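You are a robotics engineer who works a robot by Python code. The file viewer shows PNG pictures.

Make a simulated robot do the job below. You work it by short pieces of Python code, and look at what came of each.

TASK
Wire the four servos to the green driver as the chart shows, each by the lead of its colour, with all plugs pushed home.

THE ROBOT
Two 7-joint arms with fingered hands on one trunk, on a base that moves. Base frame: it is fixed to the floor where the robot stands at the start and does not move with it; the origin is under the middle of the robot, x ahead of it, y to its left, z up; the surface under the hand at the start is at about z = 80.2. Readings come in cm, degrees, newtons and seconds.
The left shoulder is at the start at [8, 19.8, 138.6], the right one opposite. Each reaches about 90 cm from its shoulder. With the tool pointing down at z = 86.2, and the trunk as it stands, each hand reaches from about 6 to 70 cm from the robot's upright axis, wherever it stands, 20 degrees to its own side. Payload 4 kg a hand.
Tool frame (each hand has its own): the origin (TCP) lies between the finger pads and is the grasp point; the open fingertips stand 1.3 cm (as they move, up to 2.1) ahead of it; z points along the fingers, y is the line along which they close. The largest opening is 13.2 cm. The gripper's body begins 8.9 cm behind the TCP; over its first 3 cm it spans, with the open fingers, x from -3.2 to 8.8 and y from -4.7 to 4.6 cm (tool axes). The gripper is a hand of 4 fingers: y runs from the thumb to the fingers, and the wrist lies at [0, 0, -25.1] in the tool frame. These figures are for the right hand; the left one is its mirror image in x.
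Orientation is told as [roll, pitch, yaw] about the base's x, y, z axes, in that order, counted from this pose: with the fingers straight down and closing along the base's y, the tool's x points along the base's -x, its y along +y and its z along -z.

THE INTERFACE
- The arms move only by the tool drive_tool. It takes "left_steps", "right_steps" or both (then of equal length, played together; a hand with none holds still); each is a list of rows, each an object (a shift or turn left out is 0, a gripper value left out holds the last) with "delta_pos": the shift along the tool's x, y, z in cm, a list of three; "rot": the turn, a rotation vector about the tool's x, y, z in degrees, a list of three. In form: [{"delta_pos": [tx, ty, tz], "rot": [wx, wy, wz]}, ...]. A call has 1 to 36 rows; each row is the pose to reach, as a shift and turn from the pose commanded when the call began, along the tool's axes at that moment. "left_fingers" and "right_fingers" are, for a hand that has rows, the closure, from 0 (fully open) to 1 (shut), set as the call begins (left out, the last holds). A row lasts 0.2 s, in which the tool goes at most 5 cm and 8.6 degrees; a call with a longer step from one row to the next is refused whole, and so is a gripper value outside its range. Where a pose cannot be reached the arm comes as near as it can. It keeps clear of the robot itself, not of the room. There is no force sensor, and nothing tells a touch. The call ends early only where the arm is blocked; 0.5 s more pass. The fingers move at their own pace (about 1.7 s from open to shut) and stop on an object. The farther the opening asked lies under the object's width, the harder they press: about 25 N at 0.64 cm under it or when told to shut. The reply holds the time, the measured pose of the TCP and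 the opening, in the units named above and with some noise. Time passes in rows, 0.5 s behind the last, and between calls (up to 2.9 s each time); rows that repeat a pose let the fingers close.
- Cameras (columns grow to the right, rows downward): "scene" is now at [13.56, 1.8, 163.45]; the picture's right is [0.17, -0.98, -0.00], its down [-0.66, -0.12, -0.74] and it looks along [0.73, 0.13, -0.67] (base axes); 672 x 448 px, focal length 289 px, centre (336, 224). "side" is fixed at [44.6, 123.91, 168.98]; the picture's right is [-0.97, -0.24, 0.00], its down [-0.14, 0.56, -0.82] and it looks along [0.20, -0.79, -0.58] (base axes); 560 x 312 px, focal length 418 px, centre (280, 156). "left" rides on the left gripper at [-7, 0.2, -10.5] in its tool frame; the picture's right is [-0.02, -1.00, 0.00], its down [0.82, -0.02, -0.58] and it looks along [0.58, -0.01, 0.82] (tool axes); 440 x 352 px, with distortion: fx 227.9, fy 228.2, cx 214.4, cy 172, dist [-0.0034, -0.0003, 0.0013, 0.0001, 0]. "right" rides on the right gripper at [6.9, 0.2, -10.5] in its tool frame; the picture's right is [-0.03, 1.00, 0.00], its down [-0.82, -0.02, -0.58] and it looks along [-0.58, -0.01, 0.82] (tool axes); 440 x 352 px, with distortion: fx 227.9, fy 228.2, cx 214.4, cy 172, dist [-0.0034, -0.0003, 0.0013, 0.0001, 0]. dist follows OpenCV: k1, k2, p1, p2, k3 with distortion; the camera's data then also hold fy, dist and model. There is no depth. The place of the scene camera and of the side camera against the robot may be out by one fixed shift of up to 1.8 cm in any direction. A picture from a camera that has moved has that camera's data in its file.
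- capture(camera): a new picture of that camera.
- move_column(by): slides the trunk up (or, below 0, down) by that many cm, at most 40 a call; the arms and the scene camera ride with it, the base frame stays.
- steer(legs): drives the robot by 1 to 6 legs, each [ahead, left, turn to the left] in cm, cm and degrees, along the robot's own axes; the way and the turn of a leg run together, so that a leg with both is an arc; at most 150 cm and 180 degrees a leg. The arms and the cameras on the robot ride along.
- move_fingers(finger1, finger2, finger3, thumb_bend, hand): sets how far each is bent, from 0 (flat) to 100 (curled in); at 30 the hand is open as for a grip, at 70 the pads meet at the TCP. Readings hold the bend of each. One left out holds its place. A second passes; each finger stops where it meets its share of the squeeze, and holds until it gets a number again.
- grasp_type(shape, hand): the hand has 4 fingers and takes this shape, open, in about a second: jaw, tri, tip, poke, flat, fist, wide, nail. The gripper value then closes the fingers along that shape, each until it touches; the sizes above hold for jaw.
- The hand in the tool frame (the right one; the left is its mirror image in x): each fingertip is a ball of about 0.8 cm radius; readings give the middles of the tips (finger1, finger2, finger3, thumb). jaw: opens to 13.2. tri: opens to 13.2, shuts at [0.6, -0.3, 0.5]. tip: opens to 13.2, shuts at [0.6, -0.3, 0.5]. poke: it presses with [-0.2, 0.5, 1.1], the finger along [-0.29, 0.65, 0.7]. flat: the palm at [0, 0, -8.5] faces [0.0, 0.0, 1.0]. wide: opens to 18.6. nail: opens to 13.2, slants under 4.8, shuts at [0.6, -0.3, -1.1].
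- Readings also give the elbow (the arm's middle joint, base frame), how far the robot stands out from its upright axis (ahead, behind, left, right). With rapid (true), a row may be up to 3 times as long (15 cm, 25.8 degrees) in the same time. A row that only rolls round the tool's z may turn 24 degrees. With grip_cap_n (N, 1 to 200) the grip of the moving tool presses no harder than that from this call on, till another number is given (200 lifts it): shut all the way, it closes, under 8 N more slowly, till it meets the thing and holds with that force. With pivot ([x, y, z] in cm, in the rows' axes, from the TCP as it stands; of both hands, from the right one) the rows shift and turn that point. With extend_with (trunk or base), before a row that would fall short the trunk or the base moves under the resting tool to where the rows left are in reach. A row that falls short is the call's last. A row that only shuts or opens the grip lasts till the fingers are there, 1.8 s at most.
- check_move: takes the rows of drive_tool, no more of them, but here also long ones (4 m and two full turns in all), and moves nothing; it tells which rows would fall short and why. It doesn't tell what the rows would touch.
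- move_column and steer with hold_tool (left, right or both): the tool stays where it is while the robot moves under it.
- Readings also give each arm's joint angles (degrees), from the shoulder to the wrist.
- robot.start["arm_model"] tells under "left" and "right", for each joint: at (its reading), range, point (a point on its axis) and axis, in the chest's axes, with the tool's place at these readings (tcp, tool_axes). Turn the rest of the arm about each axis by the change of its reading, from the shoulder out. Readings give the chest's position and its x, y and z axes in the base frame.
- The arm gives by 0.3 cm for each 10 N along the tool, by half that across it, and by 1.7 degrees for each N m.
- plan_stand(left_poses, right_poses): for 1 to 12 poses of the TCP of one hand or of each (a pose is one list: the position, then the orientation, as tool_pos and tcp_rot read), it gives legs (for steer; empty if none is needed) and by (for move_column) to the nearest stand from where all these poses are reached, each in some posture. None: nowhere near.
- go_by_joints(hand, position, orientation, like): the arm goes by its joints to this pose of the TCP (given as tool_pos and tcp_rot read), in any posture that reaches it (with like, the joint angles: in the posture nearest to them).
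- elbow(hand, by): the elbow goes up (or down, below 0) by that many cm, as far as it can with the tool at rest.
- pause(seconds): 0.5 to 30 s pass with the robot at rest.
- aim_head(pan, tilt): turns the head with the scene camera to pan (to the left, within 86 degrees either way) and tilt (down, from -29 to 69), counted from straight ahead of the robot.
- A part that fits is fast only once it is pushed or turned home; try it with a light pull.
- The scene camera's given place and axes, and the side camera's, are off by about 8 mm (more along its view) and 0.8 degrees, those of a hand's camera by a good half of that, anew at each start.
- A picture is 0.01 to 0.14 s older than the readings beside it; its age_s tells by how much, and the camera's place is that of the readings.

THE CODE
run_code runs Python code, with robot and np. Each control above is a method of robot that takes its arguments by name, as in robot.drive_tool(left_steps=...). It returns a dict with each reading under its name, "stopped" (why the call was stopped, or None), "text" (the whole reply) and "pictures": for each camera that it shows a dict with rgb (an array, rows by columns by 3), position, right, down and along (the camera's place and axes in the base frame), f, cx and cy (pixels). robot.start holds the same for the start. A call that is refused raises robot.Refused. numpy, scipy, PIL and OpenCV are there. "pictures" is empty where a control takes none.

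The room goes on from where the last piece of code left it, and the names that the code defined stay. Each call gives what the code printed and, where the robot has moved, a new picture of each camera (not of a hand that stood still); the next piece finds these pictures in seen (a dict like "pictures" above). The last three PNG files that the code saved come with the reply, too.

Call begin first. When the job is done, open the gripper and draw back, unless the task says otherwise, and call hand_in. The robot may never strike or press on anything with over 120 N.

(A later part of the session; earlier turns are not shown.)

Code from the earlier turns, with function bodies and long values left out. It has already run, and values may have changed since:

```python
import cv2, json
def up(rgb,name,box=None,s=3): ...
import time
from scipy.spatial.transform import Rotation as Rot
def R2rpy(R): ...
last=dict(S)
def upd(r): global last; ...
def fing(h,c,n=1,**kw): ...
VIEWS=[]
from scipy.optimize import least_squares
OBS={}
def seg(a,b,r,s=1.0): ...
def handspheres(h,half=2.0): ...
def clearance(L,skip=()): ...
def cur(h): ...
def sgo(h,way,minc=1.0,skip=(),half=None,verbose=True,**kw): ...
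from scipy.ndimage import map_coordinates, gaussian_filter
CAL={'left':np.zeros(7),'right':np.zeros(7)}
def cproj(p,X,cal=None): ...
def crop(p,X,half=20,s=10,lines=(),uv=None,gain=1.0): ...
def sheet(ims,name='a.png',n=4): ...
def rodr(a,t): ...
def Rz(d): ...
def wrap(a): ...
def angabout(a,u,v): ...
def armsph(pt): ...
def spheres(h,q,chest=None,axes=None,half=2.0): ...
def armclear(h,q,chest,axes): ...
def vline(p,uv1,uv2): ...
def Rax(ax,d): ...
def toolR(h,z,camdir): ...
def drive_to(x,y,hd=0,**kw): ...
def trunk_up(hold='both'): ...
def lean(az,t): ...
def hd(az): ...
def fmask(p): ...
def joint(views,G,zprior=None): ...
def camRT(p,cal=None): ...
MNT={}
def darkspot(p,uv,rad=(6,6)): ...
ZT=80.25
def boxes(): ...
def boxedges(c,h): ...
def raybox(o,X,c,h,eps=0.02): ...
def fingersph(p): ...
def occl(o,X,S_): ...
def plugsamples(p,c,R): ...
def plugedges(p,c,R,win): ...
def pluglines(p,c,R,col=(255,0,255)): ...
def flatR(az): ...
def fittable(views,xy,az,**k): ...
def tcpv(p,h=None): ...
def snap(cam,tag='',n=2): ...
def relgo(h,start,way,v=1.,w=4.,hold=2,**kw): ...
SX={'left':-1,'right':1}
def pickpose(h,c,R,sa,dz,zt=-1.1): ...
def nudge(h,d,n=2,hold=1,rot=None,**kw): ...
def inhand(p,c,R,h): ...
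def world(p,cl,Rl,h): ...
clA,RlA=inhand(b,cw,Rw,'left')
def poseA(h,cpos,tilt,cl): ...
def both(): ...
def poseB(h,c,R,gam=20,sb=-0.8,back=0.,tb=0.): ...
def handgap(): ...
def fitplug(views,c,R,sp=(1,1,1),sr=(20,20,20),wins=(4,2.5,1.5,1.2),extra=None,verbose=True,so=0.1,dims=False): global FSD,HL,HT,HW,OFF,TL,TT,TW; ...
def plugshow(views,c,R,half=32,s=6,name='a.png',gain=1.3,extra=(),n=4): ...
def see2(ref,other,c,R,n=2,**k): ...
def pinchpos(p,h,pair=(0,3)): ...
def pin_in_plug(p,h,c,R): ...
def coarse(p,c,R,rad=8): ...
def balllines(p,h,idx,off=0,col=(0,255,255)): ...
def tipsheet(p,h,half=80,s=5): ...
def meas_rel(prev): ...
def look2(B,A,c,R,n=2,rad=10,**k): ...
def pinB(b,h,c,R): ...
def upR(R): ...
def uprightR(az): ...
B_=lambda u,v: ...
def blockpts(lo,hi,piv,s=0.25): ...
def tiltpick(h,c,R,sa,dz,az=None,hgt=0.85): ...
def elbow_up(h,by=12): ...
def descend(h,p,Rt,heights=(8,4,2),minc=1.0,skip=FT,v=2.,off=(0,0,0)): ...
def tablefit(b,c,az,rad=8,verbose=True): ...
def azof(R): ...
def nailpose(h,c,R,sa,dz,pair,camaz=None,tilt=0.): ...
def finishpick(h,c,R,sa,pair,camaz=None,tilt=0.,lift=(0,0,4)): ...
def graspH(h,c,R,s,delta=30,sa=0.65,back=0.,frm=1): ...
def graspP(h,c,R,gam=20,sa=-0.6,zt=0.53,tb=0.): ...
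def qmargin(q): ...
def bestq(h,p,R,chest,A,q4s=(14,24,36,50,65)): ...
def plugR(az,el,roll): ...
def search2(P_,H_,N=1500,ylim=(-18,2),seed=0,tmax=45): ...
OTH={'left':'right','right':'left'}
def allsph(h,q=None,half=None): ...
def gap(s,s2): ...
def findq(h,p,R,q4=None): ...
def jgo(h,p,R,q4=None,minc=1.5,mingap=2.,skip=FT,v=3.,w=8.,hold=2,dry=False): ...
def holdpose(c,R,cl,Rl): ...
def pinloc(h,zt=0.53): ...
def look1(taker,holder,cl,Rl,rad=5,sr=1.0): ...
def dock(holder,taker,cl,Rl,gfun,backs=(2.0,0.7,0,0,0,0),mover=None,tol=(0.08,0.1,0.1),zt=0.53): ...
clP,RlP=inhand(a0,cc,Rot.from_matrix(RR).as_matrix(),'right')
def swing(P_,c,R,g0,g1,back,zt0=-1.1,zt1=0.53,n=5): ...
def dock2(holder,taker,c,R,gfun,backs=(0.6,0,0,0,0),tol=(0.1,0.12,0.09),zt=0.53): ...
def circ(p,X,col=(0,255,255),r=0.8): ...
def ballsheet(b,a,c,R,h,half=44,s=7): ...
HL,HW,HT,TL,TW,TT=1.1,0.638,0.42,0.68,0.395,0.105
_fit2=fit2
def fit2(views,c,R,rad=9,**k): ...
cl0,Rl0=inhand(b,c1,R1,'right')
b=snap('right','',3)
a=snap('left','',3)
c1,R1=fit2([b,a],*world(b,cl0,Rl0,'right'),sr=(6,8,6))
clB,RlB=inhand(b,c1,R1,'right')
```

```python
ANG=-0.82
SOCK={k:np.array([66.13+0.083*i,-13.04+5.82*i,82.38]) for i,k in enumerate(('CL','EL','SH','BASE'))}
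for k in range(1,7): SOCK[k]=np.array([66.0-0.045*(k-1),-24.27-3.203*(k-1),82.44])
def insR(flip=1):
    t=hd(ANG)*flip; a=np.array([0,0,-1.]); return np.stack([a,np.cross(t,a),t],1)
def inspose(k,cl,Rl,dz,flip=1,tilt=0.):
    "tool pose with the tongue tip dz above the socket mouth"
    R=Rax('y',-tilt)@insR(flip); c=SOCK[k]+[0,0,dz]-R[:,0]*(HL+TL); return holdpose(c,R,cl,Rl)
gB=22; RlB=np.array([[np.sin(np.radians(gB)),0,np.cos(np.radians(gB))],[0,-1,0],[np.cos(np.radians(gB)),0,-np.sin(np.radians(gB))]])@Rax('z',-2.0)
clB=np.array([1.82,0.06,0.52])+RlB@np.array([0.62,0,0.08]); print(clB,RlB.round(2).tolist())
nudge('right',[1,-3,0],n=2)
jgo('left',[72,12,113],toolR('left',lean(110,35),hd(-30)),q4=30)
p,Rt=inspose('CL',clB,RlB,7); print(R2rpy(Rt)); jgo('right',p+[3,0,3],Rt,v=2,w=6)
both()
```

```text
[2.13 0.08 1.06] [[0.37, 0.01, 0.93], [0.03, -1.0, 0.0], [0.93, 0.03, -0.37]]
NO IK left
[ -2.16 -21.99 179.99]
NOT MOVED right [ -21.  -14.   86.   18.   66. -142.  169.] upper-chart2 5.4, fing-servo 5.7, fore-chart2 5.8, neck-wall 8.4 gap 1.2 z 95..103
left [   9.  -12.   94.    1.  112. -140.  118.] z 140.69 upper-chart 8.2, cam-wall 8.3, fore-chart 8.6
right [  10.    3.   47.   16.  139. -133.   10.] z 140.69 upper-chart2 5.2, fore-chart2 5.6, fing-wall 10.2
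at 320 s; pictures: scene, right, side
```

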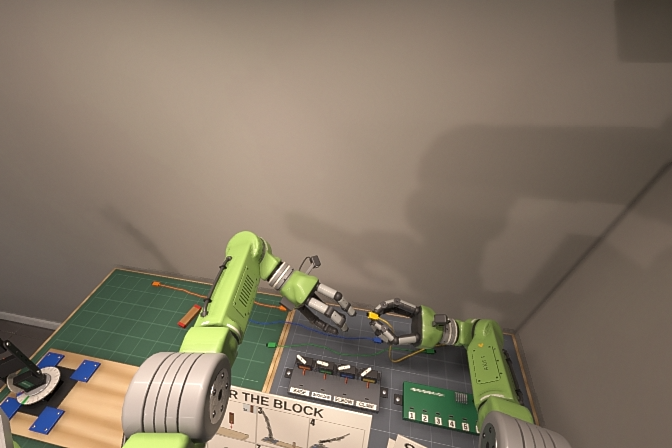

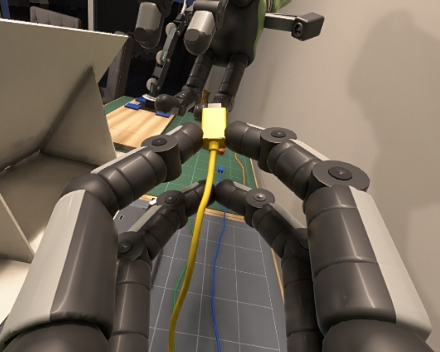

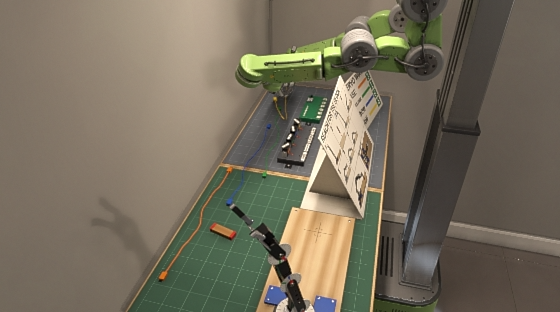

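```python
for dz in (10,7,3,0,-0.7):
    p,Rt=inspose('CL',clB,RlB,dz); print(dz,[ (findq('right',p,Rt,q4).round().tolist() if findq('right',p,Rt,q4) is not None else None) for q4 in (14,30)])
def camin(h): return MNT[h][1]+MNT[h][0]@CAL[h][3:6], MNT[h][0]
def observer(h,X,qB,N=6000,seed=0,tmax=30,half=4.5,minc=2.5,side=1):
    rg=np.random.default_rng(seed); ch=np.array(last['chest position'],float); ch[2]=141.0; A=np.array(last['chest axes']).T; B=OTH[h]
    SB=np.vstack([np.vstack(list(spheres(B,q,ch,A,1.3).values())) for q in qB]); SB0=np.vstack(list(spheres(B,qB[-1],ch,A,1.3).values())); tc,Rc=camin(h); out=[]; t0=time.time(); HS=handspheres(h,half)
    own=np.vstack([HS['fing'],HS['body']])
    for i in range(N):
        if time.time()-t0>tmax: break
        az=side*rg.uniform(60,130); el=rg.uniform(15,50); d=rg.uniform(12,26); o=X+d*(np.cos(np.radians(el))*hd(az)+[0,0,np.sin(np.radians(el))])
        if occl(o,np.array([X+[0,0,.3],X+[0,0,.9]]),SB0).any(): continue
        if OBS['servo'].query(np.linspace(X,o,40)[5:])[0].min()<0.25: continue
        v=(X-o)/d; uv=np.array([rg.uniform(-.45,.45),rg.uniform(-.62,.3),1]); uv/=np.linalg.norm(uv)
        R1_=Rot.align_vectors([v],[uv])[0].as_matrix(); Rw=rodr(v,rg.uniform(0,6.283))@R1_; Rt=Rw@Rc.T; p=o-Rt@tc
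        if Rt[2,2]>0.2: continue
        if occl(tc,(Rt.T@(X-p))[None],own).any(): continue
        L={k:np.c_[s[:,:3]@Rt.T+p,s[:,3]] for k,s in HS.items()}; c=clearance(L)[0][0]
        if c<minc: continue
        bq=bestq(h,p,Rt,ch,A)
        if bq is None or bq[0]<minc: continue
        g=gap(np.vstack(list(spheres(h,bq[1],ch,A,half).values())),SB)
        if g<2: continue
        out.append((d+0.15*el+0.1*abs(abs(az)-95)-0.5*min(bq[0],5),p,Rt,bq[1],round(d),round(az),round(el),round(c,1),round(bq[0],1),round(g,1)))
    out.sort(key=lambda x:x[0]); print(i,len(out))
    for o in out[:5]: print(round(o[0],1),o[1].round(1),R2rpy(o[2]).round(),o[3].round(),'d,az,el',o[4:7],'clear',o[7:])
    return out
qB=[findq('right',*inspose('CL',clB,RlB,dz),14) for dz in (4,0)]
ob=observer('left',SOCK['CL'],qB,40000,tmax=40)
```

```text
10 [None, None]
7 [[-23.0, -22.0, 89.0, 18.0, 60.0, -133.0, 163.0], [-23.0, -21.0, 83.0, 27.0, 64.0, -139.0, 168.0]]
3 [[-23.0, -18.0, 84.0, 15.0, 54.0, -124.0, 156.0], [-23.0, -18.0, 73.0, 30.0, 59.0, -133.0, 163.0]]
0 [[-23.0, -16.0, 77.0, 15.0, 50.0, -119.0, 153.0], [-23.0, -15.0, 67.0, 30.0, 56.0, -127.0, 158.0]]
-0.7 [[-23.0, -15.0, 76.0, 15.0, 50.0, -117.0, 152.0], [-23.0, -14.0, 65.0, 30.0, 55.0, -126.0, 158.0]]
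9388 0
at 320 s; pictures: none, as the robot has not moved
```

```python
r=jgo('left',[80,12,110],toolR('left',lean(130,30),hd(-50)),q4=30)
p,Rt=inspose('CL',clB,RlB,5); Rt0=toolR('right',lean(-20,12),hd(10))
r=jgo('right',[72,-14,96],Rt0,v=2,w=6)
if r: 
    trunk_up(); r=sgo('right',[(p,Rt)],v=1.5,w=4,hold=2); both()
    b=snap('right','',2); up(b['rgb'],'a.png',None,2.5)
```

```text
left [ 79.82  11.98 110.16] err 0.2 q [  18.  -31.   96.   50.   73. -126.   75.] plan [  18.  -26.   87.   57.   76. -131.   80.] z 140.69 fing-wall 9.0, cam-wall 11.1 | path cam-wall 7.8 gap 6.2
right [ 71.98 -13.99  95.9 ] err 0.1 q [ -19.  -16.   96.    7.   48. -120.  139.] plan [ -19.  -16.   88.   21.   53. -128.  145.] z 140.7 fing-servo 7.6, cam-wall 9.9 | path fing-servo 5.2 gap 17.6
right [ 64.38 -13.13  90.89] [ -2.3 -21.8 179.6] q [ -23.  -21.   88.   15.   55. -126.  158.] pred [ -22.  -18.   93.    2.   51. -119.  153.] z 141.05 | fing-servo 4.2, fore-chart 7.0, body-chart 7.6
left [  18.  -32.   96.   49.   72. -125.   74.] z 141.05 fing-wall 9.0, cam-wall 11.2, upper-chart 11.4
right [ -23.  -21.   88.   15.   55. -126.  158.] z 141.05 fing-servo 4.2, fore-chart 7.0, body-chart 7.6
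at 332 s; pictures: scene, right, left, side, a.png
```

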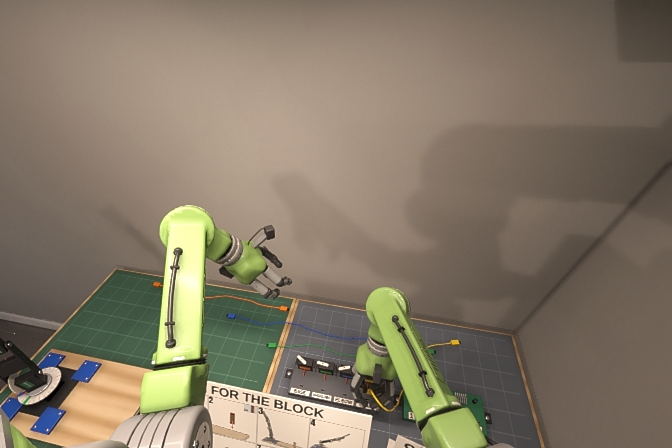

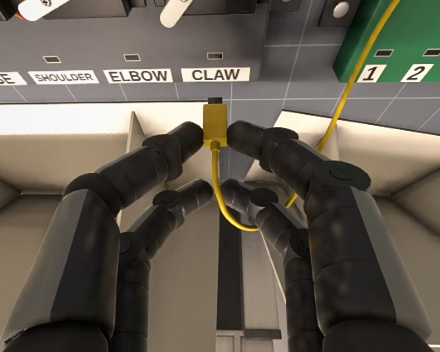

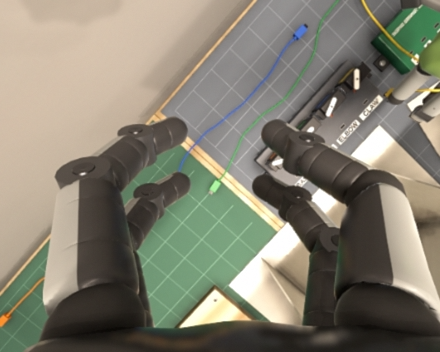

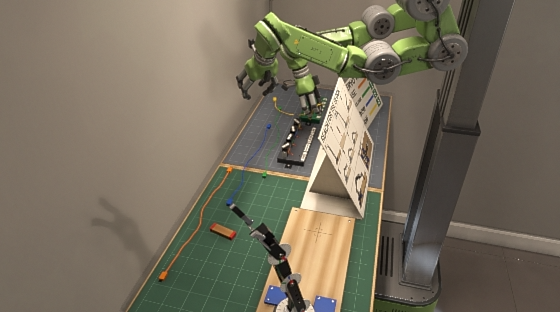

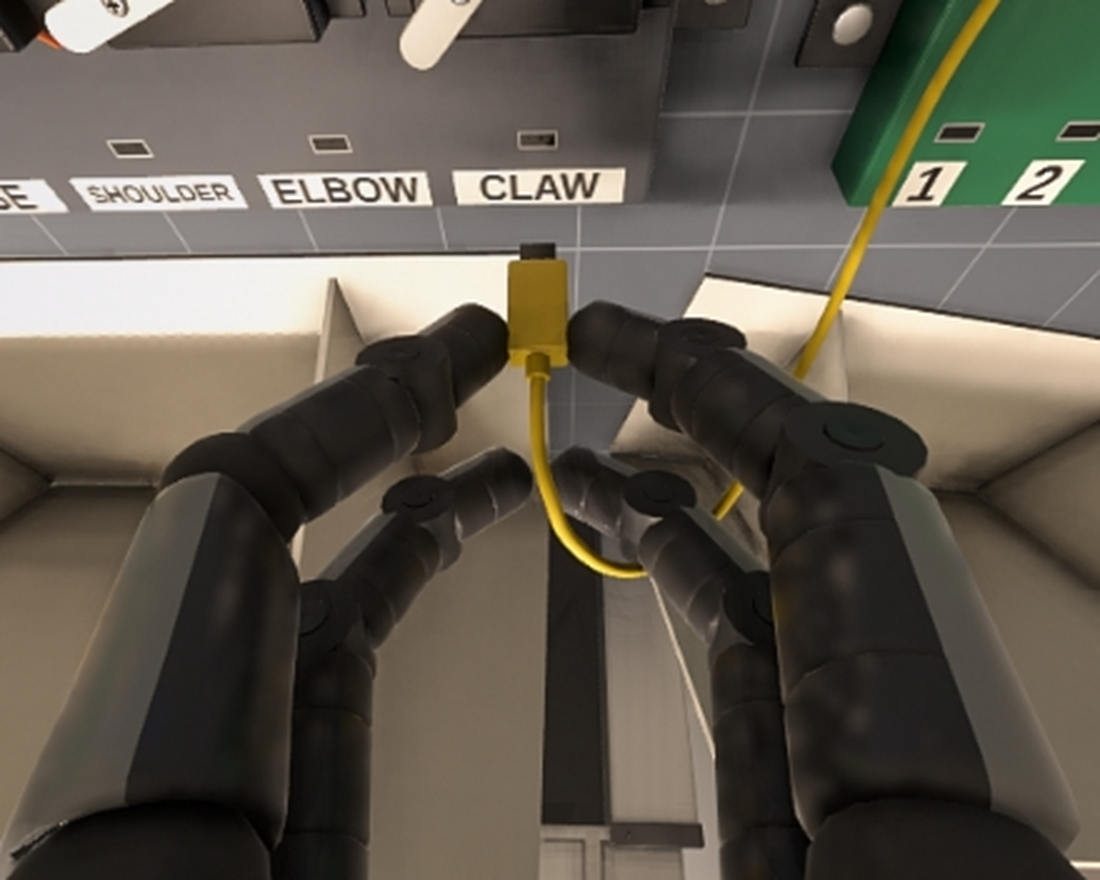

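```python
def hp(g,s=4): return gaussian_filter(g,0.6)-gaussian_filter(g,s)
def plugsph(c,R):
    P_=np.array([[x,y,0,.5] for x in np.arange(-1.3,1.0,.3) for y in(-.3,.3)]+[[1.5,y,0,.27] for y in(-.25,0,.25)]); return np.c_[P_[:,:3]@R.T+c,P_[:,3]]
def planepts(k,step=0.06):
    s=SOCK[k]; ylo,yhi=((-16.1,7.4) if isinstance(k,str) else (-42.3,-22.3))
    X,Y=np.meshgrid(np.arange(-2.0,0.7,step),np.arange(max(ylo,s[1]-8),min(yhi,s[1]+8),step)-s[1]); return np.c_[X.ravel(),Y.ravel(),np.zeros(X.size)]@Rz(ANG).T+s
def colourmask(p,k):
    "pixels of leads and plugs"
    rgb=p['rgb']; mx=rgb.max(2); sat=(mx-rgb.min(2))/(mx+8); m=sat>0.42
    if not isinstance(k,str): m&=~((rgb[:,:,1]>rgb[:,:,0]*1.15)&(rgb[:,:,1]>rgb[:,:,2]*1.1))
    return cv2.dilate(m.astype(np.uint8),np.ones((7,7),np.uint8))>0
def visible(p,X,k,plug=None):
    u=cproj(p,X); ok=(u[:,0]>5)&(u[:,0]<434)&(u[:,1]>5)&(u[:,1]<346); o=camRT(p)[1]; S_=fingersph(p).copy()
    S_=S_[np.linalg.norm(S_[:,:3]-o,axis=1)<20]; S_[:,3]+=0.3
    if plug is not None: Q=plugsph(*plug); Q[:,3]+=0.2; S_=np.vstack([S_,Q])
    ok[ok]&=~occl(o,X[ok],S_); cm=colourmask(p,k); ok[ok]&=~cm[u[ok,1].round().astype(int),u[ok,0].round().astype(int)]
    if isinstance(k,str):
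        f=(69.9-X[:,0])/(o[0]-X[:,0]+1e-9); ok&=~((f>0)&(f<1)&(X[:,2]+f*(o[2]-X[:,2])<86.9))
    return ok
def samp(g,u): return map_coordinates(g,[u[:,1],u[:,0]],order=1,mode='nearest')
def feat(p):
    if 'hp' not in p: p['hp']=hp(np.log(p['rgb'].mean(2)+25),3)
    return p['hp']
def findsock(p,k):
    "fit the slot's rim; returns the centre on the top plane"
    s=SOCK[k]; xs=np.linspace(-1,1,15); R=Rz(ANG); g=gaussian_filter(p['rgb'].mean(2),0.4)
    def ring(hx,hy): return np.array([[x*hx,y*hy,0] for x in(-1,1) for y in xs]+[[x*hx,y*hy,0] for y in(-1,1) for x in xs[1::2]]*2)@R.T
    rim,inn,out=ring(.235,.535),ring(.12,.41),ring(.36,.67)
    def sc_(d): 
        v=[map_coordinates(g,cproj(p,s+r+[d[0],d[1],0])[:,::-1].T,order=3,prefilter=False,mode='nearest').mean() for r in(rim,inn,out)]; return -(v[0]-.6*v[1]-.4*v[2])
    from scipy.optimize import minimize
    d0=min([(x,y) for x in np.arange(-.4,.41,.05) for y in np.arange(-.4,.41,.05)],key=sc_)
    r=minimize(sc_,d0,method='Nelder-Mead',options=dict(xatol=1e-3,initial_simplex=np.array(d0)+[[0,0],[.03,0],[0,.03]])); return s+[r.x[0],r.x[1],0],-r.fun
def makeref(p,k,plug):
    "shift this view so that the slot lies at SOCK[k]; keep its texture"
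    X,q=findsock(p,k); d=X-SOCK[k]; R=camRT(p,np.zeros(7))[0]; p['fix']=np.r_[0,0,0,R.T@(-d),0]
    P_=planepts(k); ok=visible(p,P_,k,(plug[0]-d,plug[1])); v=samp(feat(p),cproj(p,P_)); ok&=np.abs(v)>0.04
    print('slot offset',d,'contrast',round(q,1),'ref points',ok.sum()); return dict(k=k,X=P_[ok],v=v[ok])
def register(p,ref,plug):
    "translation of the true camera against its given place"
    p['fix']=np.zeros(7); ok=visible(p,ref['X'],ref['k'],plug); X,v=ref['X'][ok],ref['v'][ok]; g=feat(p)
    if len(X)<150: print('few points',len(X)); return np.zeros(3),0
    sub=slice(None,None,max(1,len(X)//600))
    def ncc(d,sl=slice(None)): w=samp(g,cproj(p,X[sl]-d)); return w@v[sl]/np.linalg.norm(w)/np.linalg.norm(v[sl])
    d0=max([np.array([x,y,0]) for x in np.arange(-.42,.43,.07) for y in np.arange(-.42,.43,.07)],key=lambda d:ncc(d,sub))
    def f(d):
        w=samp(g,cproj(p,X-d)); return np.r_[(w*np.linalg.norm(v)/np.linalg.norm(w)-v)/0.35,d/0.12]
    d=least_squares(f,d0+1e-3,loss='soft_l1',x_scale=.05,diff_step=None,jac='3-point').x; q=ncc(d)
    p['fix']=np.r_[0,0,0,camRT(p,np.zeros(7))[0].T@d,0]; return d,q
def handfit(p,h,cl,Rl,rad=3,sr=(2,3,2),sdepth=0.01,sl=0.15):
    c,R=world(p,cl,Rl,h); o=camRT(p)[1]; v=(c-o)/np.linalg.norm(c-o); c0=c.copy()
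    c,R=fitplug([p],coarse(p,c,R,rad),R,sp=(sl,sl,sl),sr=sr,wins=(2,1.5,1.2),extra=lambda c,R:[(c-c0)@v/sdepth],verbose=False); return inhand(p,c,R,h)
def socklines(k,col=(0,255,255)):
    C=np.array([[.18,.47,0],[.18,-.47,0],[-.18,-.47,0],[-.18,.47,0]])@Rz(ANG).T+SOCK[k]; return (list(zip(C,np.roll(C,1,0))),col)
clB2,RlB2=handfit(b,'right',clB,RlB,rad=5,sr=(4,4,4)); print(clB2,RlB2.round(3).tolist(),'pinch',RlB2.T@(np.array([1.82,.06,.52])-clB2))
cw,Rw=world(b,clB2,RlB2,'right'); print('world axes',Rw.round(3).tolist())
b.pop('fix',None); OFF=[np.zeros(3)]; im1=crop(b,cw,32,9,[pluglines(b,cw,Rw)],gain=1.4); im0=crop(b,cw,32,9,gain=1.4)
REF=makeref(b,'CL',(cw,Rw)); sheet([im0,im1,crop(b,SOCK['CL'],16,18,[socklines('CL')],gain=1.2)])
for k in ('EL','SH'): print(k,findsock(b,k)[0]-SOCK[k])
```

```text
[2.23 0.08 1.11] [[0.483, 0.011, 0.876], [0.011, -1.0, 0.006], [0.876, 0.007, -0.483]] pinch [-0.72  0.01 -0.07]
world axes [[0.123, 0.028, 0.992], [0.02, 0.999, -0.03], [-0.992, 0.024, 0.122]]
slot offset [-0.11  0.1   0.  ] contrast 40.6 ref points 4496
EL [0.01 0.06 0.  ]
SH [0.01 0.12 0.  ]
at 332 s; pictures: a.png
```

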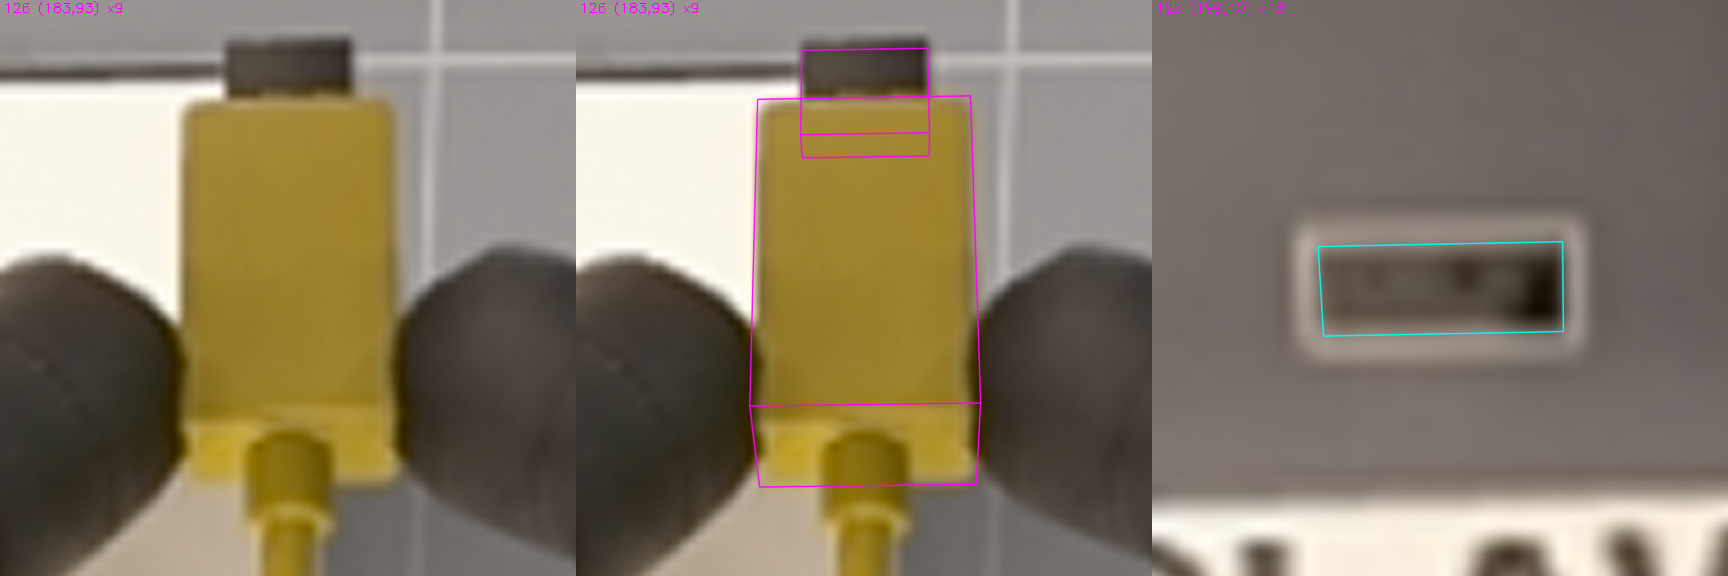

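```python
BV=0.08
def plugsamples(p,c,R):
    Rc,o,_=camRT(p); ol=R.T@(o-c); B=boxes(); out=[]; pxs=np.linalg.norm(ol)/p['f']
    for bi,(bc,bh) in enumerate(B):
        for a,b,n0,n1,w0,w1 in boxedges(bc,bh):
            if bi==1 and abs(a[0]-HL)<1e-6 and abs(b[0]-HL)<1e-6: continue
            v=ol-(a+b)/2; v/=np.linalg.norm(v); f0,f1=n0@v,n1@v
            if f0<=0 and f1<=0: continue
            sil=not(f0>0 and f1>0); r=BV if bi==0 else 0.
            if not sil and min(f0*w0,f1*w1)/pxs<2.6: continue
            L=np.linalg.norm(b-a); e=(b-a)/L
            if sil: m=np.cross(e,v); m/=np.linalg.norm(m); m*=np.sign(m@(n0+n1))
            else: m=(n0+n1)/np.sqrt(2)
            sh=r*(m-n0-n1); n=max(2,int(L/pxs/1.2)); mm=min(0.4,(1.0*pxs+r)/L)
            for s in np.linspace(mm,1-mm,n): out.append((*(a+(b-a)*s+sh),*e,bi+(0 if sil else 2)))
    A=np.array(out); ok=np.ones(len(A),bool)
    for k,(bc,bh) in enumerate(B+[(np.array([-HL-.3,0,0]),np.array([.3,.27,.27]))]):
        own=(A[:,6]%2==k); ok&=own|~raybox(ol,A[:,:3],bc,bh,eps=0.02)
    ok&=~occl(o,A[:,:3]@R.T+c,fingersph(p)); return A[ok]
_pe=plugedges
def plugedges(p,c,R,win):
    E=_pe(p,c,R,win)
    if len(E): E[:,7]*=np.where(E[:,0]>HL+1e-3,1.6,1.0)
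    return E
HL,HW,HT,TL,TW,TT=1.11,0.65,0.44,0.68,0.40,0.115
def f2(i,j,h,cl,Rl): return fit2([VIEWS[i],VIEWS[j]],*world(VIEWS[i],cl,Rl,h),dims=True,so=0.06,sr=(6,8,6))
f2(84,85,'right',clP,RlP); f2(31,32,'left',np.array([2.53,-.07,-.71]),RlA); f2(124,125,'right',clB,RlB)
cc,RR=fit2([VIEWS[106],VIEWS[107]],np.array([74.96,-6.45,106.38]),np.array([[-.169,.889,.425],[-.96,-.051,-.276],np.cross([-.169,.889,.425],[-.96,-.051,-.276])]).T,dims=True,so=.06)
cc,RR=fitplug([VIEWS[79]],[78.91,-6.4,ZT+HT],Rz(149.3),sp=(.3,.3,.02),sr=(2,2,3),wins=(2,1.5,1.2),dims=True)
```

```text
plug c [ 76.85 -12.39 104.2 ] axis [-0.239, 0.914, 0.328] w [-0.945, -0.142, -0.294] n [154, 116] res [0.13, 0.14] sd [0.04 0.01 0.05 0.54 0.32 0.28] off [[-0.06, 0.04, -0.0]]
dims [1.076, 0.637, 0.453, 0.706, 0.405, 0.105] [0.01, 0.005, 0.005, 0.022, 0.004, 0.004]
plug c [78.95 -8.74 94.94] axis [0.008, 0.86, -0.51] w [-1.0, 0.009, -0.0] n [89, 96] res [0.1, 0.12] sd [0.04 0.01 0.04 0.69 0.29 0.16] off [[-0.18, -0.01, -0.01]]
dims [1.131, 0.65, 0.415, 0.716, 0.393, 0.041] [0.008, 0.005, 0.009, 0.031, 0.005, 0.028]
plug c [ 75.55  -8.71 105.22] axis [-0.102, 0.863, 0.494] w [-0.964, 0.038, -0.264] n [101, 123] res [0.07, 0.15] sd [0.04 0.01 0.04 0.57 0.27 0.47] off [[-0.23, 0.06, 0.24]]
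dims [1.113, 0.648, 0.452, 0.662, 0.398, 0.095] [0.01, 0.006, 0.005, 0.013, 0.008, 0.006]
plug c [ 74.95  -6.43 106.38] axis [-0.168, 0.892, 0.418] w [-0.961, -0.053, -0.273] n [97, 121] res [0.11, 0.22] sd [0.04 0.01 0.05 0.86 0.23 0.38] off [[-0.06, 0.02, 0.08]]
dims [1.159, 0.645, 0.445, 0.635, 0.395, 0.112] [0.016, 0.008, 0.008, 0.02, 0.018, 0.008]
plug c [78.88 -6.38 80.69] axis [-0.861, 0.509, -0.011] w [-0.509, -0.861, 0.0] n [174] res [0.1] sd [0.02 0.01 0.02 0.93 1.35 0.2 ] off []
dims [1.102, 0.646, 0.441, 0.691, 0.41, 0.141] [0.017, 0.003, 0.031, 0.021, 0.004, 0.046]
at 332 s; pictures: none, as the robot has not moved
```

```python
HL,HW,HT,TL,TW,TT=1.11,0.647,0.447,0.68,0.402,0.11
def support(p,c,R):
    A=plugsamples(p,c,R); X=A[:,:3]@R.T+c; u=cproj(p,X); t=cproj(p,X+0.05*A[:,3:6]@R.T)-u; t/=np.linalg.norm(t,axis=1)[:,None]+1e-9; n=np.c_[-t[:,1],t[:,0]]
    s=lambda d: np.stack([samp(p['rgb'][:,:,k],u+d*n) for k in range(3)],1)
    g=np.linalg.norm(s(.6)-s(-.6),axis=1); return float(np.sqrt(np.minimum(g,90)).mean())
def handfit(p,h,cl,Rl,axis=1,span=(-8,-4,0,4,8),pin=None,rad=3,verbose=True):
    "pivot about plug axis `axis` through the pinch; depth along the ray is kept from the grip"
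    pin=pinloc(h) if pin is None else pin; best=None; o=camRT(p)[1]
    for g in span:
        D=rodr(Rl[:,axis],np.radians(g)); c,R=world(p,pin+D@(cl-pin),D@Rl,h); v=(c-o)/np.linalg.norm(c-o); pw=p[h+'_p']+p[h+'_R']@pin; q=R.T@(pw-c); sr=[1.5,1.5,1.5]; sr[axis]=4
        c,R=fitplug([p],coarse(p,c,R,rad),R,sp=(.15,.15,.15),sr=sr,wins=(1.5,1.2),extra=lambda c,R:[(c+R@q-pw)@v/0.01],verbose=False); s=support(p,c,R)
        if best is None or s>best[0]: best=(s,c,R)
    cl,Rl=inhand(p,best[1],best[2],h)
    if verbose: print('grip: gamma %.1f yaw %.1f roll %.1f'%(np.degrees(np.arctan2(SX[h]*Rl[0,0],Rl[2,0])),np.degrees(np.arcsin(Rl[1,0])),np.degrees(np.arcsin(Rl[1,2 if axis==1 else 1]))),'pinch',Rl.T@(pin-cl),'support %.2f'%best[0])
    return cl,Rl
clB,RlB=handfit(b,'right',clB2,RlB2); _=handfit(VIEWS[124],'right',clB,RlB,span=(-12,-8,-4,0,4,8,12))
fing('right',1.0); upd(robot.pause(seconds=1.0)); print(last['right_fingertips'])
b2=snap('right','',2); clB2,RlB2=handfit(b2,'right',clB,RlB)
upd(robot.pause(seconds=4.0)); b3=snap('right','',2); clB3,RlB3=handfit(b3,'right',clB2,RlB2); print(last['right_fingertips'])
ims=[]
for p_,c_,R_ in ((b,clB,RlB),(b3,clB3,RlB3)):
    cw,Rw=world(p_,c_,R_,'right'); ims+=[crop(p_,cw,30,7,gain=1.4),crop(p_,cw,30,7,[pluglines(p_,cw,Rw)],gain=1.4)]
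sheet(ims)
```

```text
grip: gamma 32.2 yaw -0.1 roll -1.1 pinch [-0.76  0.14 -0.11] support 7.84
grip: gamma 22.1 yaw 2.3 roll -1.3 pinch [-0.64 -0.01 -0.01] support 8.66
[[1.81, 1.21, 0.51], [-1.77, 0.4, 0.34], [-1.82, -0.49, 0.35], [1.8, -0.97, 0.5]]
grip: gamma 32.9 yaw -0.8 roll -0.3 pinch [-0.64  0.06 -0.03] support 8.08
grip: gamma 32.9 yaw -0.8 roll 0.1 pinch [-0.64  0.05 -0.03] support 7.97
[[1.81, 1.21, 0.51], [-1.77, 0.4, 0.34], [-1.82, -0.49, 0.35], [1.8, -0.97, 0.5]]
at 338 s; pictures: scene, side, a.png
```

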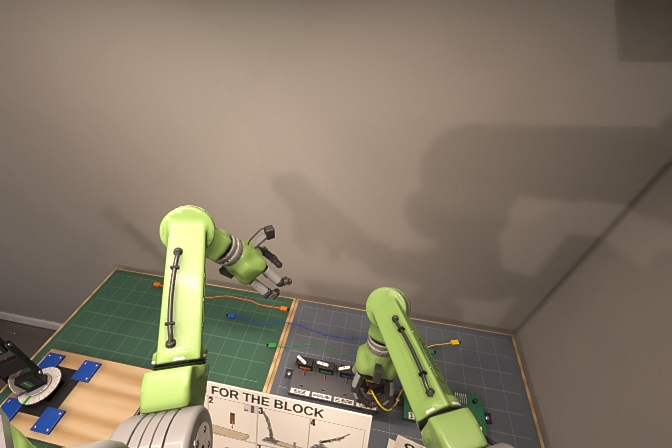

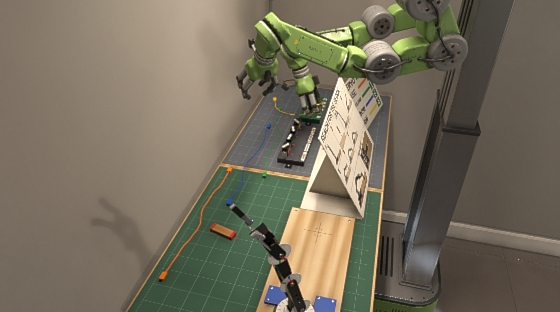

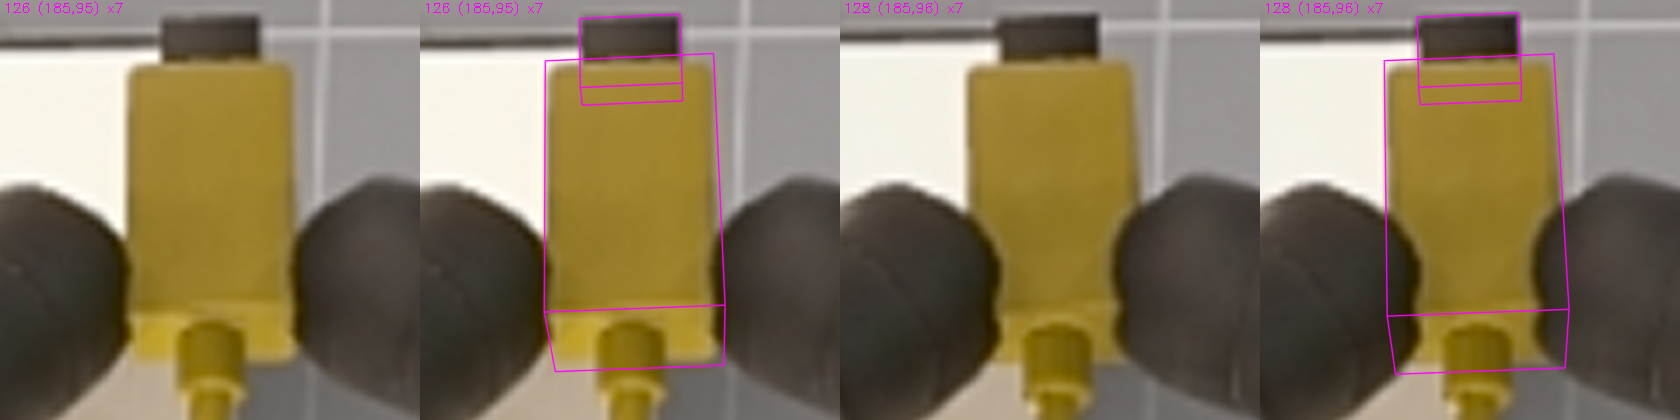

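```python
HORN=np.vstack([seg(np.array([71.1+.083*i,-12.1+5.82*i,86.5])-1.3*np.array([*d,0]),np.array([71.1+.083*i,-12.1+5.82*i,86.5])+1.3*np.array([*d,0]),0.55,.3) for i,d in enumerate(((-.7,.7),(-.33,.94),(.05,1),(.55,.83)))])
def visible(p,X,k,plug=None):
    u=cproj(p,X); ok=(u[:,0]>5)&(u[:,0]<434)&(u[:,1]>5)&(u[:,1]<346); o=camRT(p)[1]; S_=fingersph(p).copy()
    S_=S_[np.linalg.norm(S_[:,:3]-o,axis=1)<20]; S_[:,3]+=0.3
    if plug is not None: Q=plugsph(*plug); Q[:,3]+=0.2; S_=np.vstack([S_,Q])
    if isinstance(k,str): S_=np.vstack([S_,HORN])
    ok[ok]&=~occl(o,X[ok],S_); cm=colourmask(p,k); ok[ok]&=~cm[u[ok,1].round().astype(int),u[ok,0].round().astype(int)]
    if isinstance(k,str):
        f=(70.0-X[:,0])/(o[0]-X[:,0]+1e-9); ok&=~((f>0)&(f<1)&(X[:,2]+f*(o[2]-X[:,2])<86.05))
    return ok
INS={}
def track(refit=True,n=2):
    h,k=INS['h'],INS['k']; p=snap(h,'ins',n); d,q=register(p,INS['ref'],world(p,INS['cl'],INS['Rl'],h)); p[h+'_p']=p[h+'_p']+d
    if refit: INS['cl'],INS['Rl']=handfit(p,h,INS['cl'],INS['Rl'],axis=INS['axis'],span=(-3,0,3),rad=1.5,verbose=False)
    c,R=world(p,INS['cl'],INS['Rl'],h); tip=c+R[:,0]*(HL+TL); e=Rz(-ANG)@(tip-SOCK[k]); o=camRT(p)[1]; v=Rz(-ANG)@(o-tip); v/=v[2]
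    INS.update(p=p,c=c,R=R,tip=tip,e=e,v=v,los=(e-v*e[2])[:2]); a=Rz(-ANG)@R[:,0]; yaw=wrap(np.degrees(np.arctan2(R[1,1],R[0,1]))-90-ANG); yaw=(yaw+90)%180-90
    print('tip',e,'sight',INS['los'],'tilt x,y',np.degrees(np.arcsin(a[:2])).round(1),'yaw %.1f'%yaw,'reg %.2f'%q,d,'z',last['chest position'][2]); return p
def tipmove(d,R=None,n=2,hold=2):
    "shift the tongue tip by d (socket axes), turning the plug to R about the tip"
    h=INS['h']; p=INS['p']; pt,Rt=p[h+'_p'],p[h+'_R']; D=np.eye(3) if R is None else R@INS['R'].T; tip=INS['tip']
    return relgo(h,(pt,Rt),[(tip+Rz(ANG)@np.array(d,float)+D@(pt-tip),D@Rt)],v=max(0.15,np.linalg.norm(d)/n) if np.linalg.norm(d)<1.5 else 0.8,w=2.5,hold=hold)
def insshow(p=None,half=36,s=8):
    p=p or INS['p']; k=INS['k']; X=SOCK[k]+[0,0,0.8]
    return [crop(p,X,half,s,gain=1.5),crop(p,X,half,s,[pluglines(p,INS['c'],INS['R']),socklines(k)],gain=1.5)]
INS.update(h='right',k='CL',cl=clB3,Rl=RlB3,ref=REF,axis=1)
track(); Rin=Rax('y',-8)@insR(); print(Rin[:,0]); trunk_up(); track()
tipmove(np.array([0.9,0,1.6])-INS['e'],Rin); track(); both()
tipmove(INS['v']*0.5-INS['e'],Rin); track(); sheet(insshow()); both()
```

```text
tip [ 0.41 -0.11  5.03] sight [-3.75  0.16] tilt x,y [10.9  2.7] yaw -0.3 reg 1.00 [ 0.11 -0.09  0.01] z 141.05
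[ 0.14  0.   -0.99]
tip [ 0.42 -0.12  4.99] sight [-3.71  0.14] tilt x,y [10.8  2.7] yaw -0.4 reg 0.98 [ 0.1 -0.1  0. ] z 142.34
tip [0.83 0.07 1.64] sight [-0.67  0.07] tilt x,y [6.9 0.5] yaw 0.3 reg 0.96 [ 0.08 -0.02  0.02] z 141.39
left [  18.  -32.   96.   49.   72. -124.   73.] z 141.39 fing-wall 9.1, cam-wall 11.3, upper-chart 11.6
right [ -24.  -10.   74.   13.   53. -124.  158.] z 141.39 fing-servo 2.1, fore-chart 5.2, upper-chart 6.1
tip [ 0.68 -0.06  0.36] sight [ 0.36 -0.07] tilt x,y [ 7.5 -0.2] yaw 0.3 reg 0.96 [-0.   -0.05  0.03] z 141.39
left [  18.  -32.   96.   49.   72. -124.   73.] z 141.39 fing-wall 9.0, cam-wall 11.2, upper-chart 11.6
right [ -24.  -10.   72.   15.   50. -121.  156.] z 141.39 fing-servo 1.9, fore-chart 4.6, upper-chart 5.7
at 342 s; pictures: scene, right, side, a.png
```

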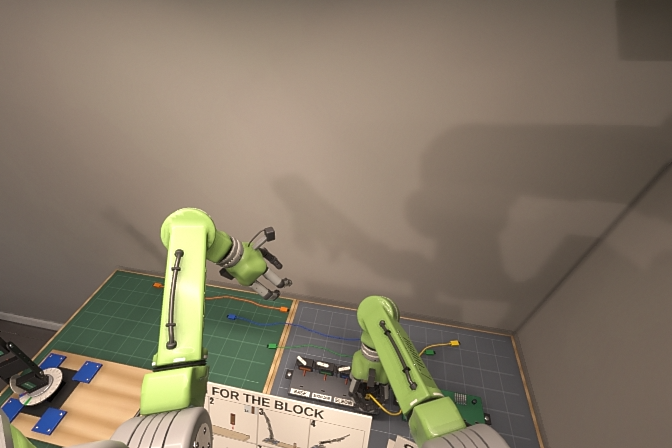

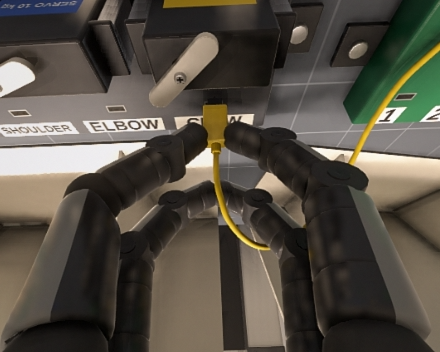

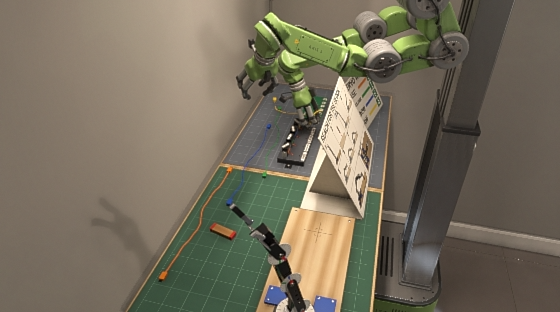

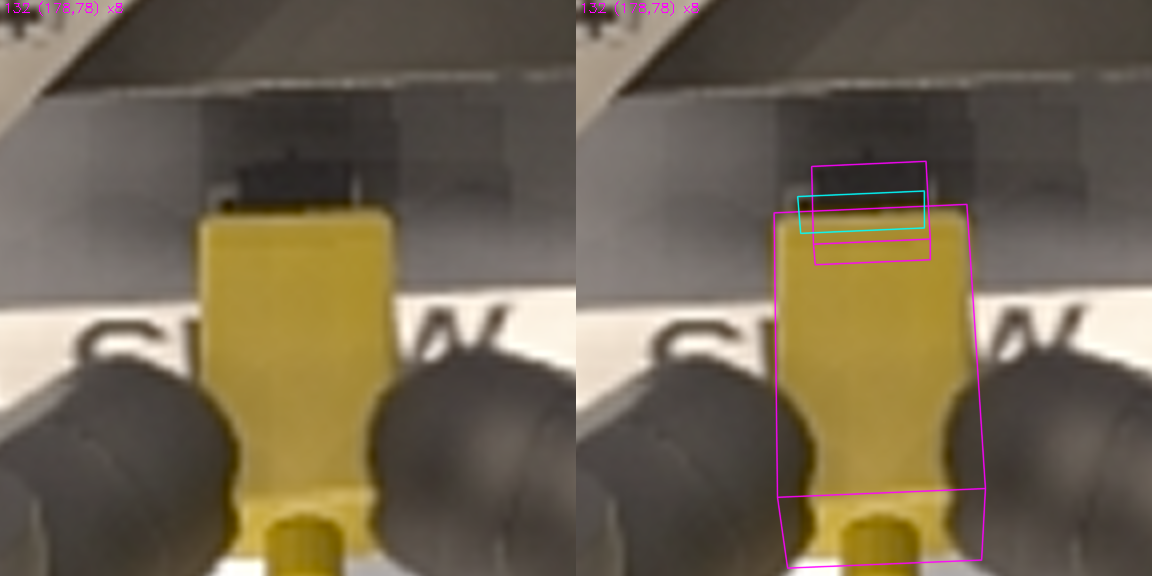

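```python
def align(zs,tol=(0.045,0.045),nmax=6,gain=0.8,tolz=0.09):
    for i in range(nmax):
        e=INS['e']
        if np.all(np.abs(INS['los'])<tol) and abs(e[2]-zs)<tolz: return True
        z=e[2] if abs(e[2]-zs)<0.05 else zs
        tipmove((INS['v']*z-e)*gain,n=1); track()
    return bool(np.all(np.abs(INS['los'])<tol))
print(align(0.22)); sheet(insshow(half=24,s=12))
```

```text
tip [0.32 0.07 0.3 ] sight [0.06 0.07] tilt x,y [10.8 -0.6] yaw -0.5 reg 0.97 [ 0.03 -0.08 -0.08] z 141.39
tip [ 0.04 -0.03  0.23] sight [-0.16 -0.03] tilt x,y [ 7.7 -0.1] yaw 0.2 reg 0.97 [-0.   -0.09  0.06] z 141.39
tip [0.14 0.04 0.24] sight [-0.07  0.04] tilt x,y [7.6 0.3] yaw 0.2 reg 0.96 [-0.02 -0.09  0.02] z 141.39
tip [0.15 0.05 0.25] sight [-0.07  0.05] tilt x,y [7.7 0.3] yaw 0.2 reg 0.96 [-0.03 -0.09  0.02] z 141.39
tip [ 0.33 -0.1   0.31] sight [ 0.05 -0.11] tilt x,y [ 8.9 -0.1] yaw 0.1 reg 0.96 [-0.02 -0.14  0.01] z 141.39
tip [0.04 0.02 0.2 ] sight [-0.14  0.01] tilt x,y [ 6.9 -0.3] yaw -0.5 reg 0.97 [-0.   -0.01 -0.  ] z 141.39
False
at 346 s; pictures: scene, right, side, a.png
```

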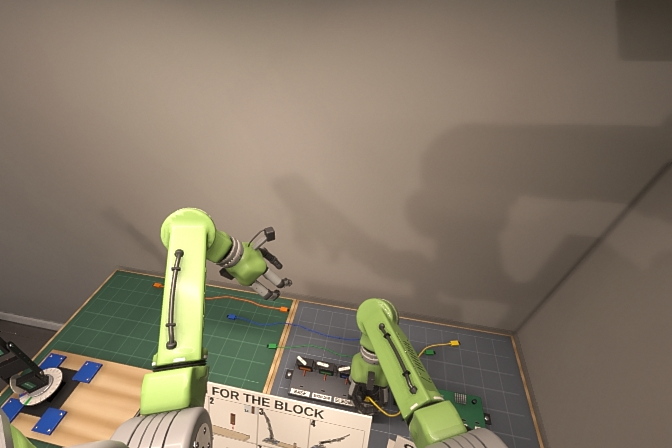

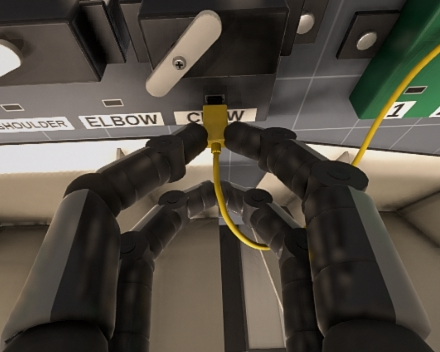

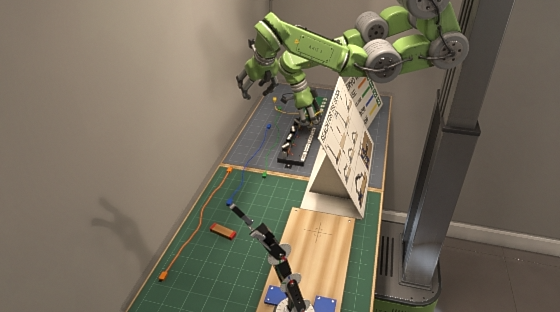

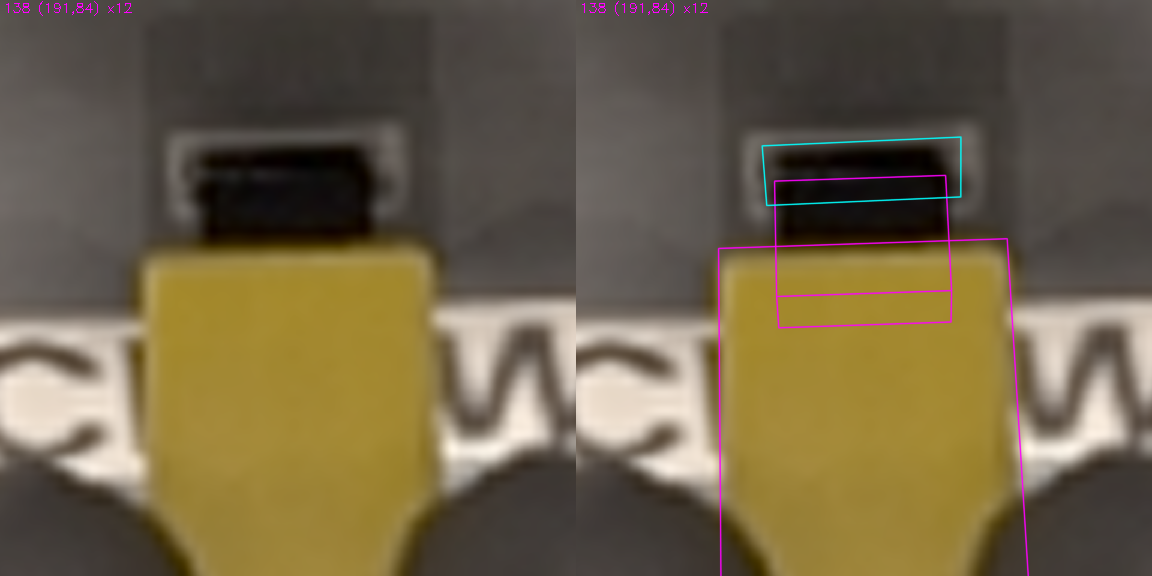

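```python
INS['cl'],INS['Rl']=clB3,RlB3; track(refit=False); ims=[]
for i in range(2):
    tipmove([0,0,-0.22],n=2); track(refit=False); _=handfit(INS['p'],'right',INS['cl'],INS['Rl'],span=(-6,-3,0,3,6),rad=2); ims+=insshow(half=24,s=9)
print(last['right_fingertips']); sheet(ims)
```

```text
tip [0.13 0.01 0.25] sight [-0.08  0.01] tilt x,y [ 9.5 -0.3] yaw -0.1 reg 0.97 [-0.   -0.01  0.  ] z 141.39
tip [0.15 0.   0.04] sight [0.11 0.  ] tilt x,y [ 9.5 -0.4] yaw 0.0 reg 0.96 [ 0.13 -0.03  0.01] z 141.39
grip: gamma 31.4 yaw -0.3 roll -1.4 pinch [-0.65  0.06 -0.03] support 7.24
tip [ 0.19 -0.02 -0.  ] sight [ 0.19 -0.02] tilt x,y [ 9.5 -0.3] yaw 0.1 reg 0.96 [ 0.13 -0.04  0.01] z 141.39
grip: gamma 29.6 yaw -0.3 roll -0.7 pinch [-0.64  0.05 -0.02] support 7.19
[[1.81, 1.21, 0.51], [-1.77, 0.4, 0.34], [-1.82, -0.49, 0.35], [1.8, -0.97, 0.5]]
at 348 s; pictures: scene, side, a.png
```

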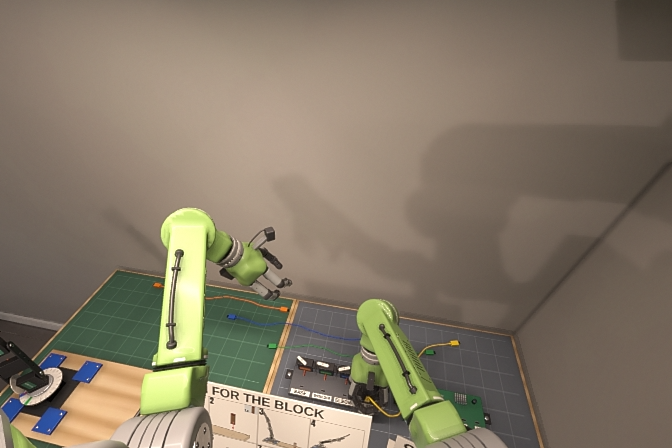

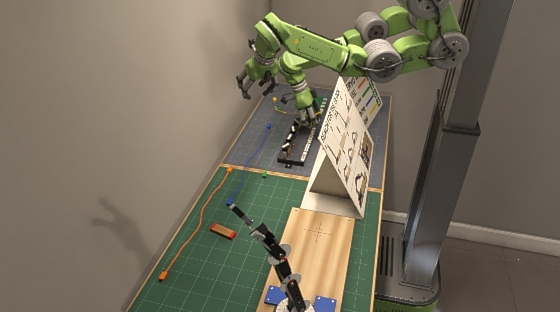

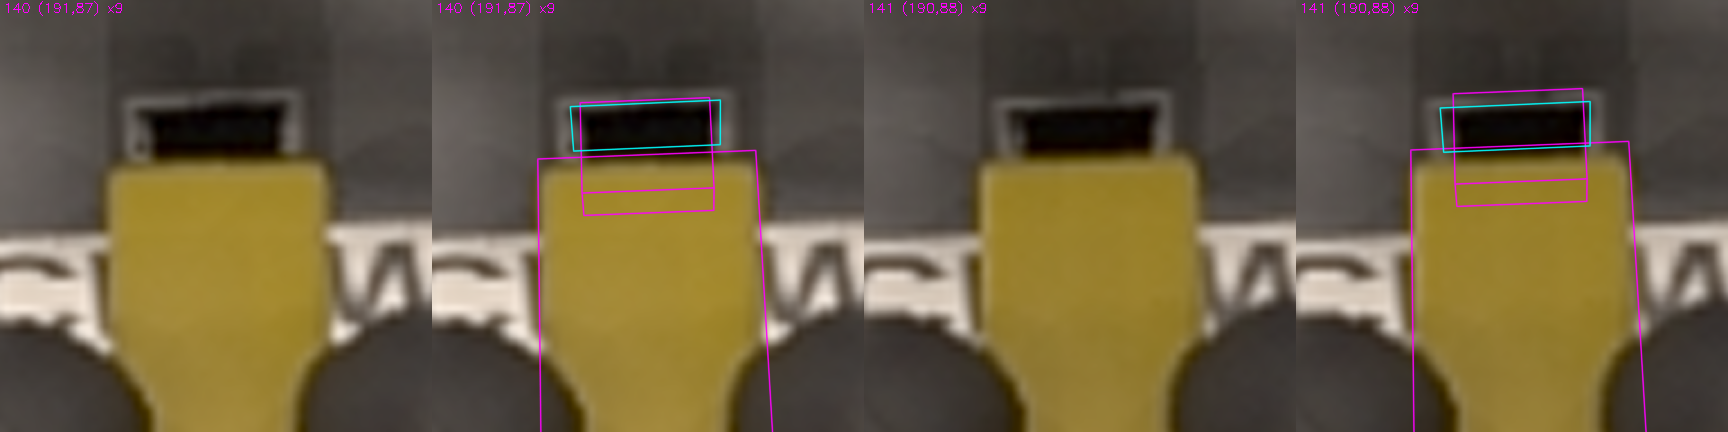

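```python
ims=[]
for d in ([-0.18,0,0.03],[-0.08,0,-0.15]):
    tipmove(d,n=2); track(refit=False); _=handfit(INS['p'],'right',INS['cl'],INS['Rl'],span=(-6,-3,0,3,6),rad=2); ims+=insshow(half=24,s=9)
print(last['right_fingertips']); sheet(ims)
```

```text
tip [ 0.06  0.03 -0.06] sight [0.11 0.03] tilt x,y [ 9.6 -0.3] yaw -0.0 reg 0.96 [ 0.07 -0.11  0.07] z 141.39
grip: gamma 32.9 yaw 0.3 roll -1.0 pinch [-0.63  0.05 -0.02] support 7.07
tip [-0.01  0.06 -0.16] sight [0.12 0.06] tilt x,y [ 9.6 -0.3] yaw -0.1 reg 0.97 [ 0.04 -0.04  0.09] z 141.39
grip: gamma 34.9 yaw -2.4 roll 0.5 pinch [-0.63  0.11 -0.03] support 6.38
[[1.81, 1.21, 0.51], [-1.77, 0.4, 0.34], [-1.82, -0.49, 0.35], [1.8, -0.97, 0.5]]
at 349 s; pictures: scene, side, a.png
```

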